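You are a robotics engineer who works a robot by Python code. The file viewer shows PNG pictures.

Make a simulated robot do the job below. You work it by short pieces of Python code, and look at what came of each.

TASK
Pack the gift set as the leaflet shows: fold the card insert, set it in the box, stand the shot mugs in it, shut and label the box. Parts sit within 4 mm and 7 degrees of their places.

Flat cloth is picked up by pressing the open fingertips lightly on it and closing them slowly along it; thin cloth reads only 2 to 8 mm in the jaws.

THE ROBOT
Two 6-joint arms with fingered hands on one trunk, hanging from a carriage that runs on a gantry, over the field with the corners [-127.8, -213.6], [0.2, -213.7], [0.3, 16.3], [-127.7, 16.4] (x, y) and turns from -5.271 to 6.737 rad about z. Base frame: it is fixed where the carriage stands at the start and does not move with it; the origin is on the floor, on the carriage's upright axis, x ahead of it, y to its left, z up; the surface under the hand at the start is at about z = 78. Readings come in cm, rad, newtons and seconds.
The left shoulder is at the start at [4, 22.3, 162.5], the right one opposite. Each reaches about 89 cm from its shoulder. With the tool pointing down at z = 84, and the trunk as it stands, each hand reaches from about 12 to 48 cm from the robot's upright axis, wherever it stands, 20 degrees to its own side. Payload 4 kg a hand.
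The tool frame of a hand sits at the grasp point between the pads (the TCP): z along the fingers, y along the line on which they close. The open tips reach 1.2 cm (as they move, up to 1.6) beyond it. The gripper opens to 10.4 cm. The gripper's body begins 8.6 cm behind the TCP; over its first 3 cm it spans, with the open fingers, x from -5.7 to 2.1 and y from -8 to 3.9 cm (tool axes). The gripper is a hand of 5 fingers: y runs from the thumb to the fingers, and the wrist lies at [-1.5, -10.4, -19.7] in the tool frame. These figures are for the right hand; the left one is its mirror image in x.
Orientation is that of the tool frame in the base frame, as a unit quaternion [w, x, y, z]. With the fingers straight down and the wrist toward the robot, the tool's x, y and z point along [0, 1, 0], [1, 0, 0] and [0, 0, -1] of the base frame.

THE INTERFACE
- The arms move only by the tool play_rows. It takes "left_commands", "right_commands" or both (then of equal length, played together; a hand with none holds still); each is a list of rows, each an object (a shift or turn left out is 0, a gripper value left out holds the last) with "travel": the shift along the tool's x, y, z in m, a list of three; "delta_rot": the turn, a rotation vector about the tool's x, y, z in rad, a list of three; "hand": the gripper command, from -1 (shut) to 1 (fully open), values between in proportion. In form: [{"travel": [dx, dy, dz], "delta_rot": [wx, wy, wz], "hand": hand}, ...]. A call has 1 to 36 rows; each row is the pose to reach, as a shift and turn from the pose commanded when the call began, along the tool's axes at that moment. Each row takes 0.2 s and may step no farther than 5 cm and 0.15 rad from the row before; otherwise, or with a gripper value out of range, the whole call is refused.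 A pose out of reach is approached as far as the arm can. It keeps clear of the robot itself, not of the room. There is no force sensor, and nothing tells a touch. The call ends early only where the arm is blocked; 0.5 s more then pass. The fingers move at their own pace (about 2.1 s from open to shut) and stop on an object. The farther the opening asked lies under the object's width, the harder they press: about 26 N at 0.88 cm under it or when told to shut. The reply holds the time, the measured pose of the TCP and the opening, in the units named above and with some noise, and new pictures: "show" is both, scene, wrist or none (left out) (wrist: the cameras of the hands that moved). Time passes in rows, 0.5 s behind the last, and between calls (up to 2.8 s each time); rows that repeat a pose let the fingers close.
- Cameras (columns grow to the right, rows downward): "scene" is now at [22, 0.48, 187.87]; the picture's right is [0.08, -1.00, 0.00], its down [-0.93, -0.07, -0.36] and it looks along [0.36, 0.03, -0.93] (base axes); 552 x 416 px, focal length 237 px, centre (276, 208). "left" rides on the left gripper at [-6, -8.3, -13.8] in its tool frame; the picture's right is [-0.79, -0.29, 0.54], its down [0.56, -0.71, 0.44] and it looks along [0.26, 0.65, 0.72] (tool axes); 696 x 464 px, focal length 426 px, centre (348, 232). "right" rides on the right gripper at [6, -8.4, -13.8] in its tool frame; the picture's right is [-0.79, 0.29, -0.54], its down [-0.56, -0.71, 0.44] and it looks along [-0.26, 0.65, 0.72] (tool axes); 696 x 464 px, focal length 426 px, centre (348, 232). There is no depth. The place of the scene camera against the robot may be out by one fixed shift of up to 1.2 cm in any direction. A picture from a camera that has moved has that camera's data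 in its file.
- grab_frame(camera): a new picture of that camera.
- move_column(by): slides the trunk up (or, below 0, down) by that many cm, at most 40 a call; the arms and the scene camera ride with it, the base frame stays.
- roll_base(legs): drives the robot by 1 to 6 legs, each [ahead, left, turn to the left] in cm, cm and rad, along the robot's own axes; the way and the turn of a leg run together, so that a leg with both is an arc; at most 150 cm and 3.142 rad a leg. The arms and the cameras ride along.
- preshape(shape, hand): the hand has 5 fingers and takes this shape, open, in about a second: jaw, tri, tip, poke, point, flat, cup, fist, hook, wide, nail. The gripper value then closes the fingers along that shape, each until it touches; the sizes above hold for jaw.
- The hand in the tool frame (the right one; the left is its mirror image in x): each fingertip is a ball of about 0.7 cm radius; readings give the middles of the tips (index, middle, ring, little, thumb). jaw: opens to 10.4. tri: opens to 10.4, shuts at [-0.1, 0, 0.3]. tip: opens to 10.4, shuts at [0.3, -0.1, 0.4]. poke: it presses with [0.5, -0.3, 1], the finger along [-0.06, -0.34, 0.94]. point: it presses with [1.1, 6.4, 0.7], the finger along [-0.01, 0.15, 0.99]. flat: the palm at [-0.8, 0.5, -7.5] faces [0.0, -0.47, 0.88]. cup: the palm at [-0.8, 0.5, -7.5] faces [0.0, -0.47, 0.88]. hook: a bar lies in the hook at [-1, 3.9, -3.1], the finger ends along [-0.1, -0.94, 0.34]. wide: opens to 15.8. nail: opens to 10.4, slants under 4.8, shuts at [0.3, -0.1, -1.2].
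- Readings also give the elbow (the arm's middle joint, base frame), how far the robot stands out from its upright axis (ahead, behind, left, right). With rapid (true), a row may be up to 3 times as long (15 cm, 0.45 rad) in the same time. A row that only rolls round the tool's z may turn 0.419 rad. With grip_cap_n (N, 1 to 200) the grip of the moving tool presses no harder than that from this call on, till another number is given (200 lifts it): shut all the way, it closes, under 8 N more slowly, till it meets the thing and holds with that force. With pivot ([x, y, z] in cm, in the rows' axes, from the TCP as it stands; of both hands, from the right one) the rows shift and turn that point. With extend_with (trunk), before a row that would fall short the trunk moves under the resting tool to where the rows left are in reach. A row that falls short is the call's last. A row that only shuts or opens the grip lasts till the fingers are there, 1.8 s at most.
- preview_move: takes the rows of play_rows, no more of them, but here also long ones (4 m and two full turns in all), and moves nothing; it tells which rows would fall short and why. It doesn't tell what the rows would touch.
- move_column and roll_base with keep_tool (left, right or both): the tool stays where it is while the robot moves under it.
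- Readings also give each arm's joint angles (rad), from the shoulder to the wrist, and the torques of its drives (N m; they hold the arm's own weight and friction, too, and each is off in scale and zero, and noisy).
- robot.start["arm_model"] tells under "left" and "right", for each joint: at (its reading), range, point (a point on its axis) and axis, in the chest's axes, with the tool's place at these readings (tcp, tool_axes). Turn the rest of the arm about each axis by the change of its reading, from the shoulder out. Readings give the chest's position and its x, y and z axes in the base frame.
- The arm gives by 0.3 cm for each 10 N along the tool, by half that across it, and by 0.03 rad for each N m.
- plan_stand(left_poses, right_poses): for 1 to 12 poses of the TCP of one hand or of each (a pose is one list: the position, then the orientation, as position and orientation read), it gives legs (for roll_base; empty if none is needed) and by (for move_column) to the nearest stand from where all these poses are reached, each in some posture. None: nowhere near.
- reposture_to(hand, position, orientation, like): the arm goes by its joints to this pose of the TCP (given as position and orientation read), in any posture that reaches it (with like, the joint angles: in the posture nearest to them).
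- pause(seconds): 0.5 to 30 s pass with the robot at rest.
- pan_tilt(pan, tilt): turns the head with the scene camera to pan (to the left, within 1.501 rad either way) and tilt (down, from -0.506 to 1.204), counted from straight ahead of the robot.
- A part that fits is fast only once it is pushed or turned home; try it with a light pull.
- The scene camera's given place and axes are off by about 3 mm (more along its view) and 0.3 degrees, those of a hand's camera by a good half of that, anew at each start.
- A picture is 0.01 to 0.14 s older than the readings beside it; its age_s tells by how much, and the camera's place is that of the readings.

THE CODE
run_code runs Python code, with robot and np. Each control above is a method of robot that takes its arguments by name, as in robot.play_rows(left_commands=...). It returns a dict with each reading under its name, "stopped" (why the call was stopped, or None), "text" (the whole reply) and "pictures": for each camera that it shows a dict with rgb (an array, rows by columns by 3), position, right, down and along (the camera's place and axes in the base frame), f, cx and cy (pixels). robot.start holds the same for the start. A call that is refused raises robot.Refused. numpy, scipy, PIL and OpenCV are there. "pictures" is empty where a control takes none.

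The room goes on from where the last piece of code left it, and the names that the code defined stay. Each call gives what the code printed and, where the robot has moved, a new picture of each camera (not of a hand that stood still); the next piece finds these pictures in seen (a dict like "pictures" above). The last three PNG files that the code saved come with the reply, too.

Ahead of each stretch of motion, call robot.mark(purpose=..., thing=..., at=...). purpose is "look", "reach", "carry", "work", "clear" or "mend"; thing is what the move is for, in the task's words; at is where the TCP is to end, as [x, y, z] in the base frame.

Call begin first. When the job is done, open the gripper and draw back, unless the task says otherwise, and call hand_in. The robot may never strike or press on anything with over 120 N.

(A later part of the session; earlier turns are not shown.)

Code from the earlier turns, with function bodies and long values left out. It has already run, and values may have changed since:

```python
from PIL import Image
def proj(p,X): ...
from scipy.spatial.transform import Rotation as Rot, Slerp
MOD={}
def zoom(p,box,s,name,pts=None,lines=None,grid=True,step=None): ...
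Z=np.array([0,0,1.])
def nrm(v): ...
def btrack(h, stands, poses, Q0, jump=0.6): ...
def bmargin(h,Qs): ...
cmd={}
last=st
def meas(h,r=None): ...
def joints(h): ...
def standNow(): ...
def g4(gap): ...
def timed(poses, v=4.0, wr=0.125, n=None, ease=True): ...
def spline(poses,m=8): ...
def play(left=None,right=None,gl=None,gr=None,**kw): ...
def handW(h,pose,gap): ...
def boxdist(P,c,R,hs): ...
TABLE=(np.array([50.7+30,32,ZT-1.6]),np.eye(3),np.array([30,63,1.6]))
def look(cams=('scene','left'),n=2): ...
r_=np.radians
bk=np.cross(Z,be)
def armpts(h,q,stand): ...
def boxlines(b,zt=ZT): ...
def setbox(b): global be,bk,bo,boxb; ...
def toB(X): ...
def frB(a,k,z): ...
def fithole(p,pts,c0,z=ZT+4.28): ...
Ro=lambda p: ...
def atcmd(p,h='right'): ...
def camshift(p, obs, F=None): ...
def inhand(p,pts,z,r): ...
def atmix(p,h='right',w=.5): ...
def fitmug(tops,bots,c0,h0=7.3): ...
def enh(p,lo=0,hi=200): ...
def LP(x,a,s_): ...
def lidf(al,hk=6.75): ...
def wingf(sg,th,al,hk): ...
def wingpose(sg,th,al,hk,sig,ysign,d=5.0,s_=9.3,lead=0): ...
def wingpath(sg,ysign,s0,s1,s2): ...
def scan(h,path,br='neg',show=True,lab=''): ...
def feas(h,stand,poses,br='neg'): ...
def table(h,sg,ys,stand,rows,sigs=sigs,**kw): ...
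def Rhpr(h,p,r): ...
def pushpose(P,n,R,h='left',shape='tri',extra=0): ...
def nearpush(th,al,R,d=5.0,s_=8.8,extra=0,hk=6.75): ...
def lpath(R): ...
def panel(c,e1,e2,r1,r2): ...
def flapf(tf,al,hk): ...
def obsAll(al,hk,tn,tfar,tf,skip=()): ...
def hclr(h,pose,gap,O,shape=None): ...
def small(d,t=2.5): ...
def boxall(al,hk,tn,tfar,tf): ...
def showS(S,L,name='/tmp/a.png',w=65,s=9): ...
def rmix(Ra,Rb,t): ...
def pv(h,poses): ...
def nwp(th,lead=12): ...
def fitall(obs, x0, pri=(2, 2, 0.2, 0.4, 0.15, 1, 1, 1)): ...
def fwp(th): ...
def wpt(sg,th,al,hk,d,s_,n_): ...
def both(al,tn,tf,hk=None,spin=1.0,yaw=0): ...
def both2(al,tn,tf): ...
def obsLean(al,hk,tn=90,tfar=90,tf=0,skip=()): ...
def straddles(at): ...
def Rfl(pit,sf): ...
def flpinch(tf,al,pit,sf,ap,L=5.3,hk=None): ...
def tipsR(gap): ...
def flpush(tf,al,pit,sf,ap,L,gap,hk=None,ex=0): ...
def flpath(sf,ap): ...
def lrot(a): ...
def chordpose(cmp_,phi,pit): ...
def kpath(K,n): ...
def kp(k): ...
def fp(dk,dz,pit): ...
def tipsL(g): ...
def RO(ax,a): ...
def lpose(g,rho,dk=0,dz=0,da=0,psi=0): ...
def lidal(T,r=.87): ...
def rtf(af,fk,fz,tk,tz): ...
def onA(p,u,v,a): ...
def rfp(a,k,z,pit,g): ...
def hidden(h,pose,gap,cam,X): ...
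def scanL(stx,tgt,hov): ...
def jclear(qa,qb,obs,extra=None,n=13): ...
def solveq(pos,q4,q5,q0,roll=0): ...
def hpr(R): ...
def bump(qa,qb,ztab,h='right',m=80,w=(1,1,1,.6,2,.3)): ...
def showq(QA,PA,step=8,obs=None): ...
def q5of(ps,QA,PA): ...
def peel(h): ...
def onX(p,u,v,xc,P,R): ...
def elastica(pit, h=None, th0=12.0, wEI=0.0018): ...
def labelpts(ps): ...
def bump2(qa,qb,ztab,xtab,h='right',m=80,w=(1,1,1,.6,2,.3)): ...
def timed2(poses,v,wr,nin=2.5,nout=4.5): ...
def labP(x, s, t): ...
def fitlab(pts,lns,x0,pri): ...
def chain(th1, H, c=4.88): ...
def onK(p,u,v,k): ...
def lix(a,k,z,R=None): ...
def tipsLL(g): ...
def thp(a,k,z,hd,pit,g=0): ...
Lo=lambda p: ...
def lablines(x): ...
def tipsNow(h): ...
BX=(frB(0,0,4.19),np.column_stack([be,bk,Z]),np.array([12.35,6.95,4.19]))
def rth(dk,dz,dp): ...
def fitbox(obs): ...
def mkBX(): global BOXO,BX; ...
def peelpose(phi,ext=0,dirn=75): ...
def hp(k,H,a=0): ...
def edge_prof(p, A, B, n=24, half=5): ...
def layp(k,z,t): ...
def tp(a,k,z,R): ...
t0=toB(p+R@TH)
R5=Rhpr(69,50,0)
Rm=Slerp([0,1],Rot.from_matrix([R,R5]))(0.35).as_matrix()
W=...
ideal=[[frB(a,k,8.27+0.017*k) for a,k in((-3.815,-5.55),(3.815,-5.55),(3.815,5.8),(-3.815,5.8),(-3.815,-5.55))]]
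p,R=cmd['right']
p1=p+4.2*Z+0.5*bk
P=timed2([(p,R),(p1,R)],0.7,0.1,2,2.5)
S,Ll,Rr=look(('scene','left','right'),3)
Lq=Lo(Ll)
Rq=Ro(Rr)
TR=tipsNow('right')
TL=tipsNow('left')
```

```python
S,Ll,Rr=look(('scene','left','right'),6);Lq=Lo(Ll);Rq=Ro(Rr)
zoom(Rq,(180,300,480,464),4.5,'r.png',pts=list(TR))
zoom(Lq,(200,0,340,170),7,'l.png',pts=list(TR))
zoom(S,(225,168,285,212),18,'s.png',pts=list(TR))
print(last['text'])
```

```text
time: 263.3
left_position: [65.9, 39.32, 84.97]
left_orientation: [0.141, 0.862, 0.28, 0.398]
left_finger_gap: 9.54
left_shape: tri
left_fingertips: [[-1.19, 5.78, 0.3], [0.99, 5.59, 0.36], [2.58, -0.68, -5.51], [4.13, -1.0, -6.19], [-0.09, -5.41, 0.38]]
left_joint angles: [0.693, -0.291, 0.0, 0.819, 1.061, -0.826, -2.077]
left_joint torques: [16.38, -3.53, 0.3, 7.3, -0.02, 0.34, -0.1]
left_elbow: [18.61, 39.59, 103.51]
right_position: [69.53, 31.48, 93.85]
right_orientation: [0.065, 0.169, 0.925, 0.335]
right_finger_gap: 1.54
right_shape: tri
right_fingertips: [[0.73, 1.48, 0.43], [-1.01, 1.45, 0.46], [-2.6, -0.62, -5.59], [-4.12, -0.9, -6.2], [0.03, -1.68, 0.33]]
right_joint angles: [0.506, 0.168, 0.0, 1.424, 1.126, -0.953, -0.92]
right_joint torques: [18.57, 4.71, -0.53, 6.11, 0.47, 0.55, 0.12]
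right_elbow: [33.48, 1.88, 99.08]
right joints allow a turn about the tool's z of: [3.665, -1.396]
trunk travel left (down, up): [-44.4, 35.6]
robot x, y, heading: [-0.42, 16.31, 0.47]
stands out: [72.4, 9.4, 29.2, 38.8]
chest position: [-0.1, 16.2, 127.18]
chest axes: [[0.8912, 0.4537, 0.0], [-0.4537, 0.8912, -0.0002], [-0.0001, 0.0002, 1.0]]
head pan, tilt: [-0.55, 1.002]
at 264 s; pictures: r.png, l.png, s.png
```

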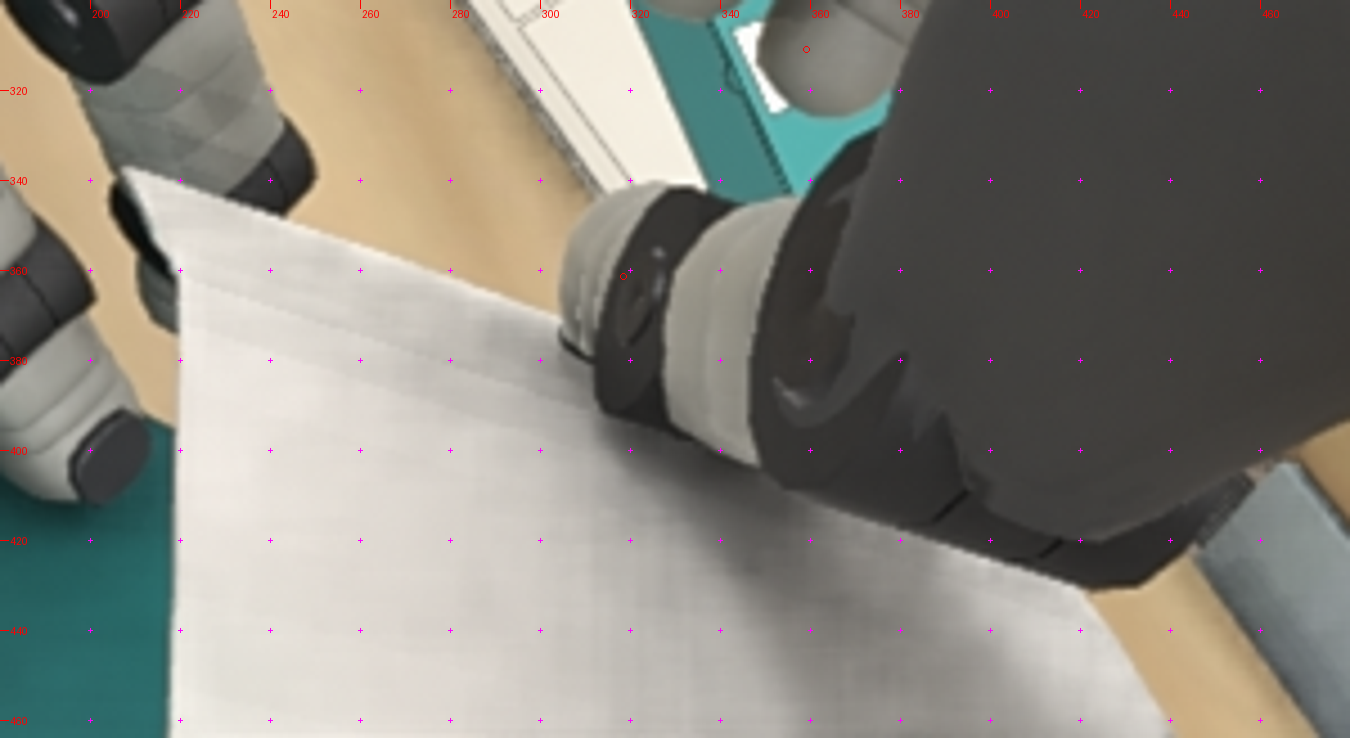

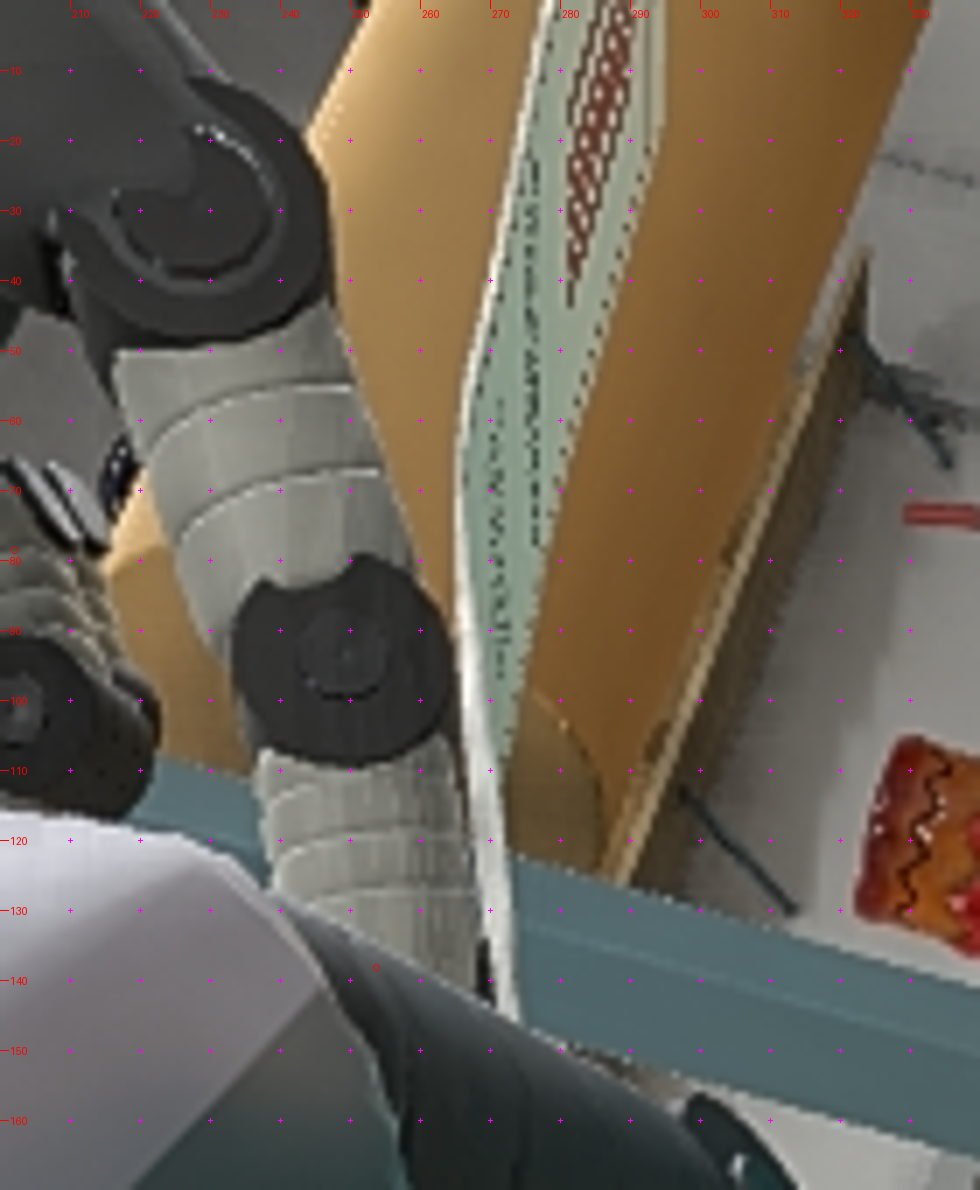

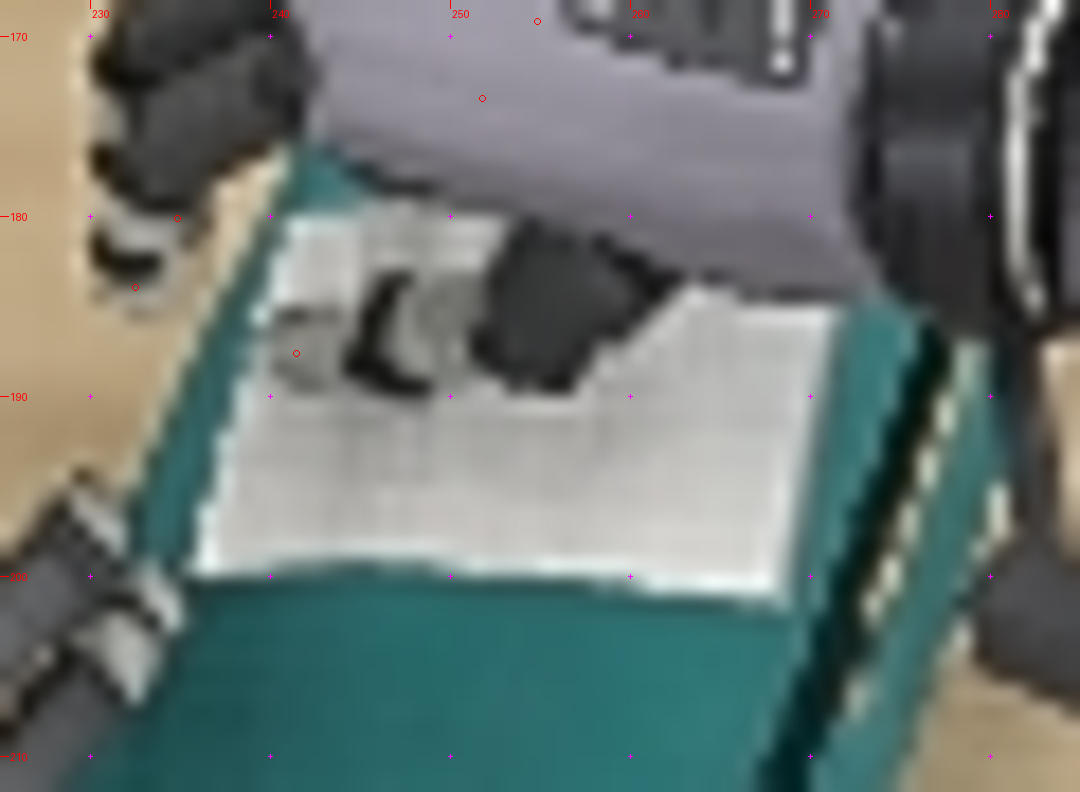

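```python
pts=[(Rq,(0,-1),(207,337)),(Rq,(1/3,-1),(220,361)),(Lq,(1/3,-1),(265.5,62)),(Lq,(1,1),(295,19)),(S,(0,-1),(235.5,200.3)),(S,(1,-1),(268.5,201.7)),(S,(0,1),(241,179.8)),(S,(1,1),(272,185))]
lns=[(Rq,(0,-1),(0,1),(260,353)),(Rq,(0,-1),(0,1),(300,369)),(Rq,(1/3,-1),(2/3,-1),(218.7,400)),(Rq,(1/3,-1),(2/3,-1),(217.5,460)),(Rq,(1/3,1),(2/3,1),(421,432)),(Rq,(1/3,1),(2/3,1),(440,462)),
     (Lq,(0,-1),(1/3,-1),(273,135)),(Lq,(1/3,-1),(2/3,-1),(277,0)),(Lq,(1/3,1),(2/3,1),(277,90)),(Lq,(2/3,1),(1,1),(288,45)),(S,(1/3,-1),(2/3,-1),(252,200))]
x0=np.array([0,2.3,13.2,0.1,0,r_(-155),r_(-178),r_(-183),11.35,7.63])
xl=fitlab(pts,lns,x0,[1,1,1,.3,.2,.5,.5,.5,.03,.03])
for s_ in (0,1/3,2/3,1):print(toB(labP(xl,s_,-1)),toB(labP(xl,s_,1)))
zoom(Rq,(180,300,480,464),4.5,'r.png',pts=list(TR),lines=lablines(xl))
zoom(Lq,(200,0,340,170),7,'l.png',pts=list(TR),lines=lablines(xl))
zoom(S,(225,168,285,212),18,'s.png',pts=list(TR),lines=lablines(xl))
pm,Rm=meas('right')
for s_ in (0,1/3,2/3,1):print('tool',(labP(xl,s_,-1)-pm)@Rm,(labP(xl,s_,1)-pm)@Rm)
```

```text
res [-0.3 -0.5 -0.2  0.6 -2.7  1.8  0.6  0.3  0.4 -1.2  1.3 -0.3 -0.2 -0.1  1.9 -6.8 -1.4 -0.4 -0.1 -0.3  0.  -0.4  2.8 -0.2  2.1  0.6  1. ]
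pinched centre [ 0.07  2.69 13.22] yaw,roll,th [   5.74   -6.92 -157.19 -175.44 -180.56] L,W [11.35  7.63] sd [0.06 0.08 0.06] [0.03 0.03]
far centre [ 0.97 -8.32 14.94] corners [-2.8  -8.7  14.48] [ 4.74 -7.94 15.39]
[-3.69  2.31 12.76] [ 3.84  3.07 13.68]
[-3.52 -1.18 14.21] [ 4.01 -0.42 15.13]
[-3.18 -4.93 14.51] [ 4.35 -4.18 15.43]
[-2.8  -8.7  14.48] [ 4.74 -7.94 15.39]
tool [ 3.95 -2.11  2.16] [-3.56 -0.79  2.14]
tool [ 3.66 -3.85 -1.18] [-3.86 -2.53 -1.21]
tool [ 3.19 -6.53 -3.81] [-4.32 -5.21 -3.83]
tool [ 2.69 -9.43 -6.18] [-4.82 -8.11 -6.21]
at 264 s; pictures: r.png, l.png, s.png
```

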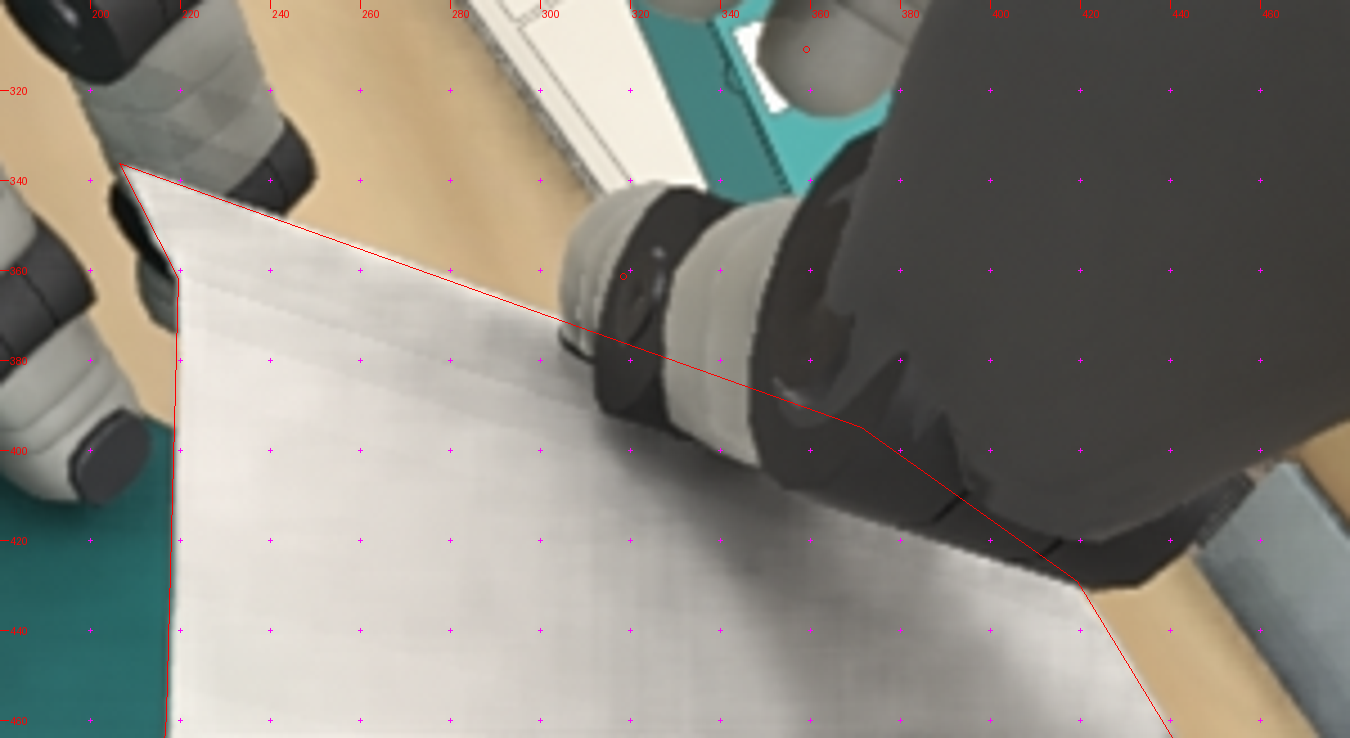

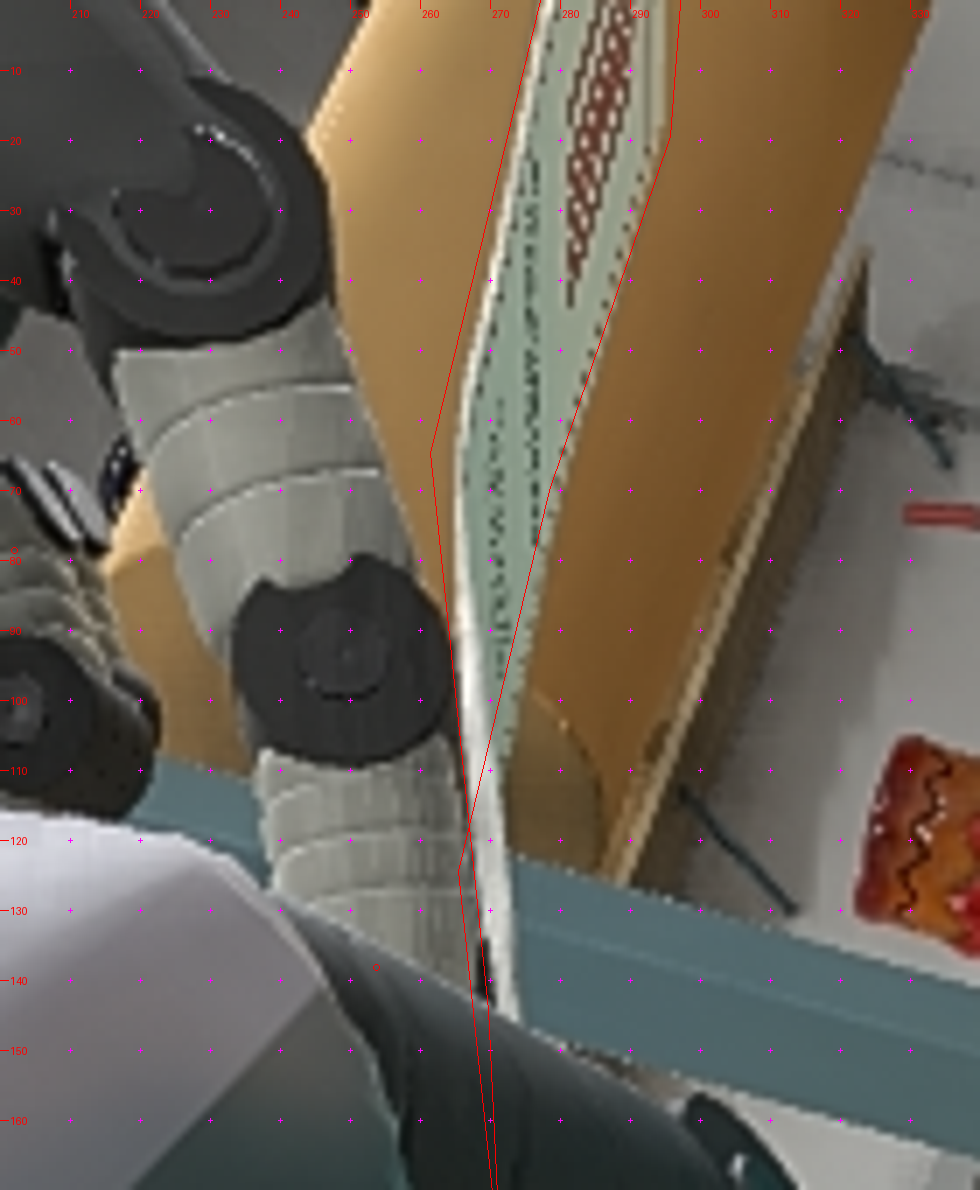

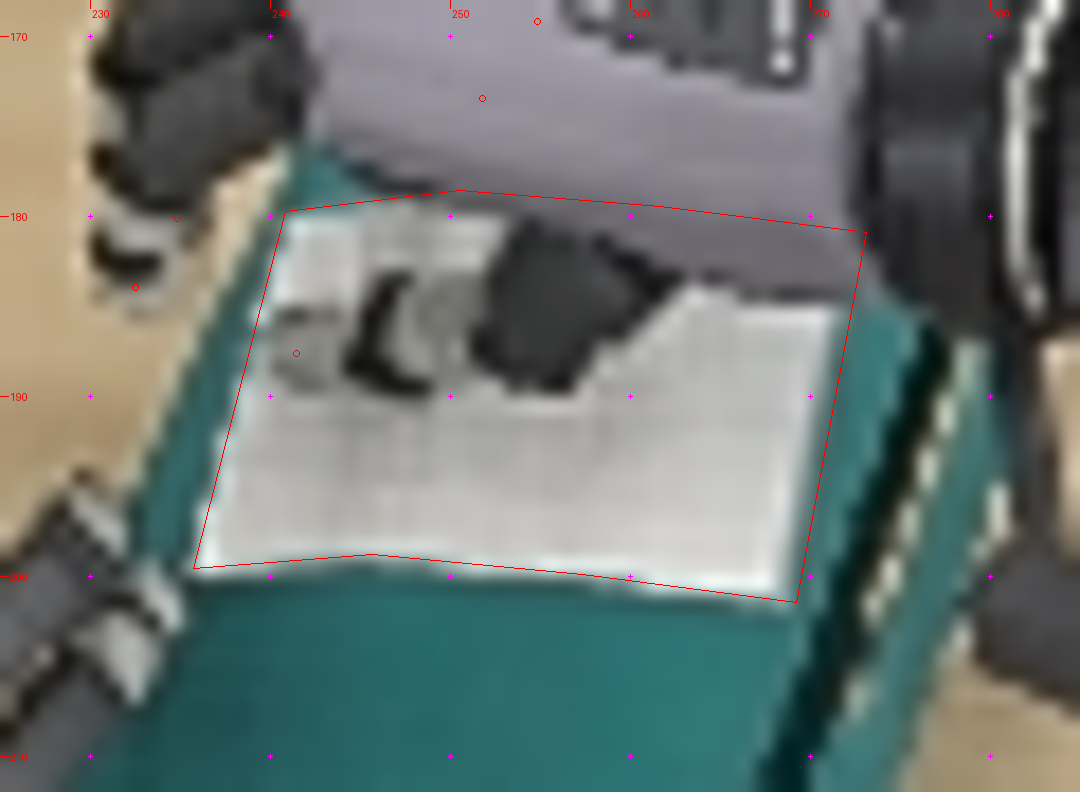

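```python
print(MOD['left']['rng'],MOD['right']['rng'],TABLE,standNow())
fitkeep=boxb.copy()
# world label frames now
def segframe(x,j):
    s0=(j+.5)/3;c=labP(x,s0,0);es=nrm(labP(x,s0+.1,0)-labP(x,s0-.1,0));et=nrm(labP(x,s0,1)-labP(x,s0,-1));return c,np.column_stack([et,es,np.cross(et,es)])
pm,Rm=meas('right')
SEG=[((segframe(xl,j)[0]-pm)@Rm,Rm.T@segframe(xl,j)[1]) for j in range(3)]   # in right tool frame
cb,sb=np.cos(r_(15.8)),np.sin(r_(15.8))
def pinchpose(P,f,n):
    z=f*cb+n*sb;y=n*cb-f*sb;R=np.column_stack([np.cross(y,z),y,z]);return P-R@np.array([0,-.05,.3]),R
def leftOn(c,F,psi=0,ds=0,ov=0.9,sg=-1):
    et,es,en=F.T;f=et*np.cos(r_(psi))+es*np.sin(r_(psi));return pinchpose(c+ds*es-(3.815-ov)*et,f,sg*en)
def pdist(a,b):return (np.linalg.norm(a[0][:,None]-b[0][None],axis=2)-a[1][:,None]-b[1][None]).min()
def interp(A,B,n=8):return timed([A,B],n=n,ease=False)
def body(h,ps,q,gap,stand):
    P,r=armpts(h,q,stand);P2,r2=handW(h,ps,gap);return np.vstack([P,P2]),np.r_[r,r2]
stand=standNow();qL0=joints('left');qR0=joints('right');L0=cmd['left'];R0=cmd['right']
fitbox([(S,(-12.35,6.93,0),(224.5,237.3)),(S,(-12.35,-6.93,0),(262.7,247)),(S,(-12.35,-6.93,8.13),(261.3,236.5)),(S,(-12.35,-6.93,0),(12.35,-6.93,0),(275.5,207)),(Lq,(-12.3,6.85,0.1),(662,305)),(Lq,(-12.3,6.85,8.2),(354,224))])
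mkBX()
res=[];rng=np.random.default_rng(0)
for it in range(1500):
    hd,pit,ro=rng.uniform(45,95),rng.uniform(25,70),rng.uniform(-60,60);pos=np.array([rng.uniform(55,72),rng.uniform(28,46),rng.uniform(94,108)])
    Rr_=Rhpr(hd,pit,ro);c=pos+Rr_@SEG[1][0];F=Rr_@SEG[1][1];psi=rng.uniform(-20,25)
    Lp=leftOn(c,F,psi)
    Ql,fl=btrack('left',[stand],interp(L0,Lp,5),[qL0],jump=1.2)
    if fl[0]>=0:continue
    Qr,fr=btrack('right',[stand],interp(R0,(pos,Rr_),4),[qR0],jump=1.2)
    if fr[0]>=0:continue
    ql,qr=Ql[-1,0],Qr[-1,0];bl=body('left',Lp,ql,3,stand);br=body('right',(pos,Rr_),qr,1.5,stand)
    cl=min(min((boxdist(b[0],*o)-b[1]).min() for o in(BX,TABLE)) for b in(bl,br))
    res.append((hd,pit,ro,*pos,psi,min(bmargin('left',ql),bmargin('right',qr)),ql[1],qr[1],cl,pdist(bl,br),*hpr(Lp[1]),ql[2],np.abs(ql-qL0).sum()+np.abs(qr-qR0).sum()))
res=np.array(res);g=res[(res[:,7]>.25)&(res[:,8]>-.18)&(res[:,9]>-.1)&(res[:,10]>3)&(res[:,11]>1.0)&(res[:,15]>.7)]
print(len(res),len(g));np.set_printoptions(linewidth=200);print(g[np.argsort(g[:,-1])][:15])
```

```text
[[-1.15  2.97]
 [-0.4   2.57]
 [ 0.03  2.51]
 [-2.86  2.86]
 [-2.01  2.01]
 [-3.    3.  ]] [[-1.15  2.97]
 [-0.4   2.57]
 [ 0.03  2.51]
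 [-2.86  2.86]
 [-2.01  2.01]
 [-3.    3.  ]] (array([80.7 , 32.  , 76.45]), array([[1., 0., 0.],
       [0., 1., 0.],
       [0., 0., 1.]]), array([30. , 63. ,  1.6])) (-0.1, 16.2, 0.47089223874985275, 127.18)
res [ 0.3 -0.1 -0.4 -0.1 -0.2  0.   0.1 -0.2  1.2  1.  -1.2]
box [68.24 27.56] yaw -19.7 from start 7.8
259 1
[[ 79.18  26.31  25.39  64.1   41.11 107.83  10.87   0.27  -0.13  -0.08  14.84   1.39 -33.     2.    15.     1.18   3.43]]
at 264 s; pictures: none, as the robot has not moved
```

```python
print([(n,int(m.sum())) for n,m in dict(mg=res[:,7]>.25,l2=res[:,8]>-.18,r2=res[:,9]>-.1,cl=res[:,10]>3,hh=res[:,11]>1,el=res[:,15]>.7).items()])
from scipy.optimize import minimize
def ikc(h,A,B,q0,stand,n=5):
    Q,f=btrack(h,[stand],interp(A,B,n),[q0],jump=1.3);return Q[-1,0],f[0]<0
def evalA(v,seg,sg,stand,show=False,ds=0):
    hd,pit,ro,x,y,z,psi=v;pos=np.array([x,y,z]);Rr_=Rhpr(hd,pit,ro);c=pos+Rr_@SEG[seg][0];F=Rr_@SEG[seg][1];Lp=leftOn(c,F,psi,ds=ds,sg=sg)
    ql,ok1=ikc('left',L0,Lp,qL0,stand,4 if sg<0 else 8);qr,ok2=ikc('right',R0,(pos,Rr_),qR0,stand,3)
    if not(ok1 and ok2):return 1e3
    bl=body('left',Lp,ql,3,stand);br=body('right',(pos,Rr_),qr,1.5,stand)
    cl=min(min((boxdist(b[0],*o)-b[1]).min() for o in(BX,TABLE)) for b in(bl,br));hh=pdist(bl,br);mg=min(bmargin('left',ql),bmargin('right',qr))
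    pen=lambda a,t,w:w*max(0,t-a)**2
    J=pen(mg,.4,30)+pen(ql[1],-.1,40)+pen(qr[1],0,40)+pen(cl,4,1)+pen(hh,1.8,3)+pen(ql[2],.8,10)+pen(qr[2],.8,10)+pen(c[0],57,.1)+.15*(((ql-qL0)**2).sum()+((qr-qR0)**2).sum())+(psi/40)**2
    if show:print('v',np.round(v),'J %.2f mg %.2f cl %.1f hh %.1f'%(J,mg,cl,hh),'L',hpr(Lp[1]),Lp[0],'ql',ql,'qr',qr)
    return J
import time;t=time.time()
sc=np.array([15,15,15,5,5,5,15.])
for seg in(1,2):
    v0=np.array([79,30,25,63,41,105,10.])
    s=minimize(lambda u:evalA(v0+u*sc,seg,-1,stand),np.zeros(7),method='Nelder-Mead',options=dict(maxfev=450,initial_simplex=np.vstack([np.zeros(7),np.eye(7)*.7])))
    evalA(v0+s.x*sc,seg,-1,stand,True);print(time.time()-t)
    globals()['vA%d'%seg]=v0+s.x*sc
```

```text
[('mg', 4), ('l2', 82), ('r2', 84), ('cl', 259), ('hh', 259), ('el', 221)]
v [ 81.  10.  27.  65.  45. 104.   6.] J 0.77 mg 0.35 cl 6.3 hh 1.5 L [-27.   7.  31.] [ 59.81  42.8  101.33] ql [ 0.65 -0.05  1.    1.96 -1.26 -2.24] qr [ 0.52 -0.03  1.3   1.89 -0.62 -1.2 ]
14.797293663024902
v [ 78.  11.  33.  67.  46. 101.  -2.] J 0.54 mg 0.33 cl 4.0 hh 1.7 L [-25.   9.  37.] [59.33 41.16 96.79] ql [ 0.64 -0.07  0.92  1.89 -1.29 -2.37] qr [ 0.54 -0.04  1.18  1.97 -0.54 -1.27]
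30.508007526397705
at 264 s; pictures: none, as the robot has not moved
```

```python
def labFromLeft(Lp,psi,ds,sg,ov=0.9):
    # inverse of leftOn: frame of the pinched segment
    I=leftOn(np.zeros(3),np.eye(3),psi,ds,ov,sg);F=Lp[1]@I[1].T;return Lp[0]-F@I[0],F
def rightEnd(c,F,seg,ov=0.6):
    et,es,en=F.T;return pinchpose(c-(seg*3.78+1.89-ov)*es,es,en)
pen=lambda a,t,w:w*max(0,t-a)**2
def mg2(h,q):
    r=MOD[h]['rng'];m=np.minimum(q-r[:,0],r[:,1]-q);m[1]=1;return min(m.min(),abs(q[4]))
def rollpath(A,B,ang,n=6):
    # interpolate with a pre-roll of ang about tool z so that the long way round is taken where wanted
    out=[];Rm_=A[1]@Rot.from_rotvec([0,0,ang]).as_matrix();sl=Slerp([0,1],Rot.from_matrix([np.eye(3),B[1]@Rm_.T]))
    for t in np.arange(1,n+1)/n:out.append((A[0]+(B[0]-A[0])*t,sl(t).as_matrix()@A[1]@Rot.from_rotvec([0,0,ang*t]).as_matrix()))
    return out
def evalAB(v,seg,sg,stand,show=False,ds=0,pre=0):
    hd,pit,ro,x,y,z,psi,hB,pB,rB,xB,yB,zB=v;pos=np.array([x,y,z]);Rr_=Rhpr(hd,pit,ro);c=pos+Rr_@SEG[seg][0];F=Rr_@SEG[seg][1];Lp=leftOn(c,F,psi,ds=ds,sg=sg)
    Q,f=btrack('left',[stand],rollpath(L0,Lp,pre,4 if sg<0 else 7),[qL0],jump=1.3);ql=Q[-1,0];ok1=f[0]<0
    qr,ok2=ikc('right',R0,(pos,Rr_),qR0,stand,3)
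    if not(ok1 and ok2):return 1e3
    RB=(np.array([xB,yB,zB]),Rhpr(hB,pB,rB));I=rightEnd(np.zeros(3),np.eye(3),seg);FB=RB[1]@I[1].T;cB=RB[0]-FB@I[0];LB=leftOn(cB,FB,psi,ds=ds,sg=sg)
    qlB,ok1=ikc('left',Lp,LB,ql,stand,5);qrB,ok2=ikc('right',(pos,Rr_),RB,qr,stand,4)
    if not(ok1 and ok2):return 5e2
    J=(psi/40)**2+.1*(((ql-qL0)**2).sum()+((qr-qR0)**2).sum()+((qlB-ql)**2).sum()+((qrB-qR0)**2).sum())
    for L_,R_,a,b,cc in((Lp,(pos,Rr_),ql,qr,c),(LB,RB,qlB,qrB,cB)):
        bl=body('left',L_,a,3,stand);br=body('right',R_,b,2,stand)
        cl=min(min((boxdist(b_[0],*o)-b_[1]).min() for o in(BX,TABLE)) for b_ in(bl,br));hh=pdist(bl,br);mg=min(mg2('left',a),mg2('right',b))
        J+=pen(mg,.35,30)+pen(a[1],-.12,40)+pen(b[1],-.05,40)+pen(cl,4,1)+pen(hh,1.7,3)+pen(a[2],.75,10)+pen(b[2],.75,10)+pen(cc[0],57,.1)+pen(cc[2],95,.3)
        if show:print(' mg %.2f cl %.1f hh %.1f'%(mg,cl,hh),'L',hpr(L_[1]),L_[0],'R',hpr(R_[1]),R_[0],'ql',a,'qr',b)
    if show:print('J',J,'psi',psi)
    return J
sc=np.array([15,15,15,5,5,5,15,15,15,15,5,5,5.]);SOL={}
t=time.time()
for seg,sg,pre,v0 in[(1,-1,0,[81,15,20,64,44,104,5,70,75,0,62,42,104]),(1,1,r_(-200),[75,30,0,62,46,102,0,75,40,0,62,42,102])]:
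    v0=np.array(v0,float);best=min((v0+sc*rng.normal(size=13)*(i>0) for i in range(120)),key=lambda v:evalAB(v,seg,sg,stand,pre=pre))
    s=minimize(lambda u:evalAB(best+u*sc,seg,sg,stand,pre=pre),np.zeros(13),method='Nelder-Mead',options=dict(maxfev=600,adaptive=True,initial_simplex=np.vstack([np.zeros(13),np.eye(13)*.7])))
    SOL[seg,sg]=best+s.x*sc;print(seg,sg,evalAB(SOL[seg,sg],seg,sg,stand,True,pre=pre),time.time()-t)
```

```text
mg 0.45 cl 4.2 hh 1.4 L [-36.  22.  18.] [60.91 39.08 97.35] R [79. 15. 43.] [66.93 40.76 98.23] ql [ 0.68 -0.12  0.98  1.68 -1.23 -1.88] qr [ 0.42 -0.02  1.39  1.53 -0.45 -0.67]
 mg 0.35 cl 18.5 hh 3.4 L [-14.  16.  66.] [ 62.57  48.2  105.32] R [94. 53.  4.] [ 66.08  46.08 110.01] ql [ 0.88 -0.13  1.21  1.   -1.59 -2.66] qr [ 0.97 -0.06  1.16  1.01 -1.31 -0.8 ]
J 0.5499298379849079 psi 7.356137746932649
1 -1 0.5499298379849079 36.434932231903076
1 1 1000.0 80.54490685462952
at 264 s; pictures: none, as the robot has not moved
```

```python
v=SOL[1,-1].copy();psi=7.
RA=(np.array([66.9,40.8,98.5]),Rhpr(79,16,42))
cA=RA[0]+RA[1]@SEG[1][0];FA=RA[1]@SEG[1][1];LA=leftOn(cA,FA,psi)
fA=FA[:,0]*np.cos(r_(psi))+FA[:,1]*np.sin(r_(psi));LAp=(LA[0]-3.6*fA,LA[1]);print(cA,fA,hpr(LA[1]))
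def labpts(Rp):
    P=[]
    for c,F in SEG:
        for s_ in(-1.89,0,1.89):
            for t_ in(-3.8,-1.9,0,1.9,3.8):P.append(Rp[0]+Rp[1]@(c+F@[t_,s_,0]))
    return np.array(P),np.zeros(len(P))
pl,Rl_=cmd['left']
P0=[(pl-0.3*bk,Rl_),(pl-0.6*bk,Rl_),(pl-0.65*bk+0.5*Z,Rl_)]
Rmid=Slerp([0,1],Rot.from_matrix([Rl_,LA[1]]))(0.3).as_matrix()
Wl=[P0[-1],(pl+np.array([-2.2,1.2,3.0]),Rl_),(np.array([58.5,42,94.]),Rmid),LAp]
Pl=P0+timed2(spline(Wl),2.0,0.09,2,3.5)
Pr=timed2([cmd['right'],RA],1.5,0.1,3,3.5);print(len(Pl),len(Pr));n=max(len(Pl),len(Pr)+5)
Pl+=[Pl[-1]]*(n-len(Pl));Pr=[cmd['right']]*(n-len(Pr))+Pr
Ql,fl=btrack('left',[stand],Pl,[qL0],jump=.9);Qr,fr=btrack('right',[stand],Pr,[qR0],jump=.9);print(fl,fr)
G=np.r_[[9.6]*7,np.linspace(9.6,3,n-10),[3]*3]
for i in range(n):
    bl=body('left',Pl[i],Ql[i,0],G[i],stand);br=body('right',Pr[i],Qr[i,0],1.5,stand)
    print(i,'hh %.1f lab-left %.1f'%(pdist(bl,br),pdist(bl,labpts(Pr[i]))),'box l %.1f r %.1f lab %.1f'%((boxdist(bl[0],*BX)-bl[1]).min(),(boxdist(br[0],*BX)-br[1]).min(),boxdist(labpts(Pr[i])[0],*BX).min()),'tab %.1f %.1f'%((boxdist(bl[0],*TABLE)-bl[1]).min(),(boxdist(br[0],*TABLE)-br[1]).min()),Ql[i,0,:2])
pv('left',Pl+[LA]);pv('right',Pr)
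```

```text
[63.52 37.99 95.74] [ 0.73 -0.4  -0.55] [-35.  19.  19.]
18 12
[-1] [-1]
0 hh 4.1 lab-left 1.6 box l -0.7 r 5.3 lab 4.3 tab 3.3 13.7 [ 0.69 -0.3 ]
1 hh 4.0 lab-left 1.4 box l -0.7 r 5.3 lab 4.3 tab 3.3 13.7 [ 0.68 -0.31]
2 hh 3.7 lab-left 1.1 box l -0.2 r 5.3 lab 4.3 tab 3.8 13.7 [ 0.67 -0.31]
3 hh 3.7 lab-left 1.1 box l 0.3 r 5.3 lab 4.3 tab 4.3 13.7 [ 0.65 -0.31]
4 hh 3.8 lab-left 1.4 box l 1.4 r 5.3 lab 4.3 tab 5.4 13.7 [ 0.61 -0.31]
5 hh 4.2 lab-left 2.1 box l 2.7 r 5.3 lab 4.3 tab 6.7 13.7 [ 0.57 -0.3 ]
6 hh 4.6 lab-left 2.5 box l 4.0 r 5.5 lab 4.5 tab 7.8 13.8 [ 0.53 -0.29]
7 hh 5.2 lab-left 3.1 box l 5.4 r 5.7 lab 5.0 tab 8.9 14.1 [ 0.5  -0.28]
8 hh 6.2 lab-left 3.9 box l 6.6 r 6.2 lab 5.7 tab 10.2 14.6 [ 0.47 -0.25]
9 hh 7.1 lab-left 4.8 box l 7.6 r 6.7 lab 5.8 tab 11.6 15.1 [ 0.46 -0.22]
10 hh 7.3 lab-left 4.9 box l 7.9 r 7.2 lab 5.5 tab 13.0 15.6 [ 0.47 -0.19]
11 hh 7.3 lab-left 4.7 box l 8.3 r 7.8 lab 5.3 tab 14.2 15.4 [ 0.49 -0.16]
12 hh 7.2 lab-left 4.5 box l 8.8 r 7.8 lab 5.1 tab 15.4 14.6 [ 0.51 -0.13]
13 hh 6.7 lab-left 4.0 box l 9.4 r 6.8 lab 4.9 tab 16.6 13.9 [ 0.53 -0.11]
14 hh 6.0 lab-left 3.5 box l 10.1 r 5.8 lab 4.9 tab 16.6 13.3 [ 0.55 -0.1 ]
15 hh 5.4 lab-left 3.2 box l 10.3 r 5.1 lab 4.9 tab 15.9 12.8 [ 0.57 -0.09]
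16 hh 5.1 lab-left 2.6 box l 10.5 r 4.7 lab 4.9 tab 15.4 12.6 [ 0.58 -0.09]
17 hh 5.0 lab-left 2.3 box l 10.5 r 4.6 lab 4.9 tab 15.3 12.5 [ 0.58 -0.09]
preview left 19 left hand would fall short: row 5, 6, 7, 8, 9, 10 (row 5: the arm would meet the robot's body; short by 0.9 cm and 0.0 rad; another posture of the arm reaches the last pose; with extend_with the robot looks for a place from which the rows are in reach)
preview right 18 every row is in reach
at 264 s; pictures: scene
```

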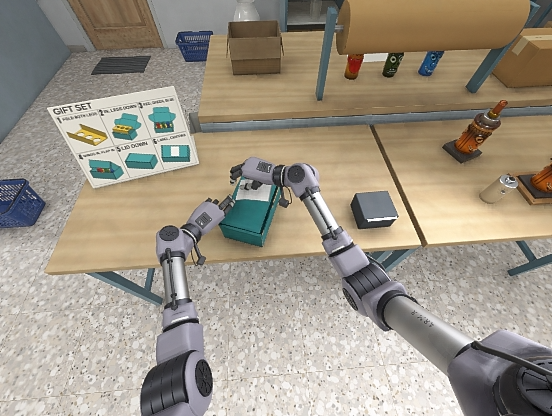

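```python
Rmid=Slerp([0,1],Rot.from_matrix([Rl_,LA[1]]))(0.35).as_matrix()
P0=[(pl-0.3*bk,Rl_),(pl-0.6*bk,Rl_),(pl-0.6*bk+0.6*Z,Rl_)]
Wl=[P0[-1],(pl+np.array([0.0,1.8,2.2]),Rl_),(np.array([61.5,45,92.]),Rmid),LAp]
Pl=P0+timed2(spline(Wl),2.0,0.09,2,3.5)
Pr=timed2([cmd['right'],RA],1.5,0.1,3,3.5);n=max(len(Pl),len(Pr)+5)
Pl+=[Pl[-1]]*(n-len(Pl));Pr=[cmd['right']]*(n-len(Pr))+Pr
Ql,fl=btrack('left',[stand],Pl,[qL0],jump=.9);Qr,fr=btrack('right',[stand],Pr,[qR0],jump=.9);print(fl,fr)
G=np.r_[[9.6]*7,np.linspace(9.6,3,n-10),[3]*3]
for i in range(n):
    bl=body('left',Pl[i],Ql[i,0],G[i],stand);br=body('right',Pr[i],Qr[i,0],1.5,stand)
    print(i,'hh %.1f lab-left %.1f'%(pdist(bl,br),pdist(bl,labpts(Pr[i]))),'box l %.1f'%((boxdist(bl[0],*BX)-bl[1]).min()),Ql[i,0,:2])
pv('left',Pl+[LA]);pv('right',Pr)
```

```text
[-1] [-1]
0 hh 4.1 lab-left 1.6 box l -0.7 [ 0.69 -0.3 ]
1 hh 4.0 lab-left 1.4 box l -0.7 [ 0.68 -0.31]
2 hh 3.6 lab-left 1.0 box l -0.1 [ 0.67 -0.31]
3 hh 3.5 lab-left 1.1 box l 0.3 [ 0.68 -0.3 ]
4 hh 3.6 lab-left 1.9 box l 1.3 [ 0.69 -0.28]
5 hh 4.1 lab-left 2.8 box l 2.9 [ 0.69 -0.26]
6 hh 4.8 lab-left 3.4 box l 4.3 [ 0.67 -0.23]
7 hh 5.2 lab-left 3.2 box l 5.7 [ 0.64 -0.19]
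8 hh 6.0 lab-left 3.4 box l 7.0 [ 0.62 -0.15]
9 hh 6.5 lab-left 3.4 box l 8.2 [ 0.61 -0.11]
10 hh 6.6 lab-left 3.3 box l 9.4 [ 0.61 -0.09]
11 hh 6.7 lab-left 3.4 box l 9.3 [ 0.61 -0.07]
12 hh 6.6 lab-left 3.3 box l 9.4 [ 0.6  -0.06]
13 hh 6.1 lab-left 3.1 box l 9.9 [ 0.59 -0.07]
14 hh 5.5 lab-left 2.9 box l 10.2 [ 0.59 -0.08]
15 hh 5.1 lab-left 2.7 box l 10.4 [ 0.58 -0.08]
16 hh 5.0 lab-left 2.3 box l 10.5 [ 0.58 -0.09]
preview left 18 every row is in reach
preview right 17 every row is in reach
at 264 s; pictures: scene
```

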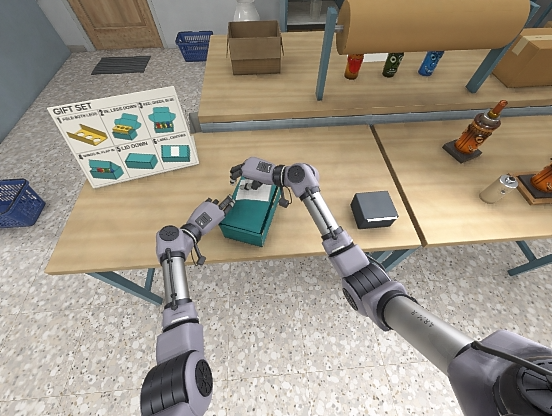

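```python
robot.mark(purpose='mend',thing='label',at=list(map(float,LAp[0])))
play(left=Pl,right=Pr,gl=[None]*6+[g4(3.0)]*(n-6))
S,Ll,Rr=look(('scene','left','right'),4);Lq=Lo(Ll);Rq=Ro(Rr)
TR=tipsNow('right');TL=tipsNow('left');print(last['left_finger_gap'],last['left_fingertips'],last['left_joint torques'],last['right_joint torques'])
def seglines(Rp,SG):
    return [[Rp[0]+Rp[1]@(c+F@[t_,s_,0]) for t_,s_ in((-3.815,-1.89),(3.815,-1.89),(3.815,1.89),(-3.815,1.89),(-3.815,-1.89))] for c,F in SG]
LN=seglines(meas('right'),SEG)
zoom(Rq,(100,200,520,464),3,'r.png',lines=LN,pts=list(TL))
zoom(Lq,(150,100,600,464),2.8,'l.png',lines=LN,pts=list(TL))
c=proj(S,cA).astype(int);zoom(S,(c[0]-50,c[1]-45,c[0]+70,c[1]+60),10,'s.png',lines=LN+boxlines(boxb))
```

```text
2.82 [[-0.68, 2.2, 0.35], [1.06, 2.23, 0.29], [2.58, -0.68, -5.51], [4.19, -0.97, -6.2], [0.02, -2.27, 0.25]] [17.54, -2.37, 0.34, 7.63, 1.24, 0.06, -0.02] [17.19, 1.08, -0.48, 7.25, 0.53, 0.0, 0.13]
at 268 s; pictures: scene, right, left, r.png, l.png, s.png
```

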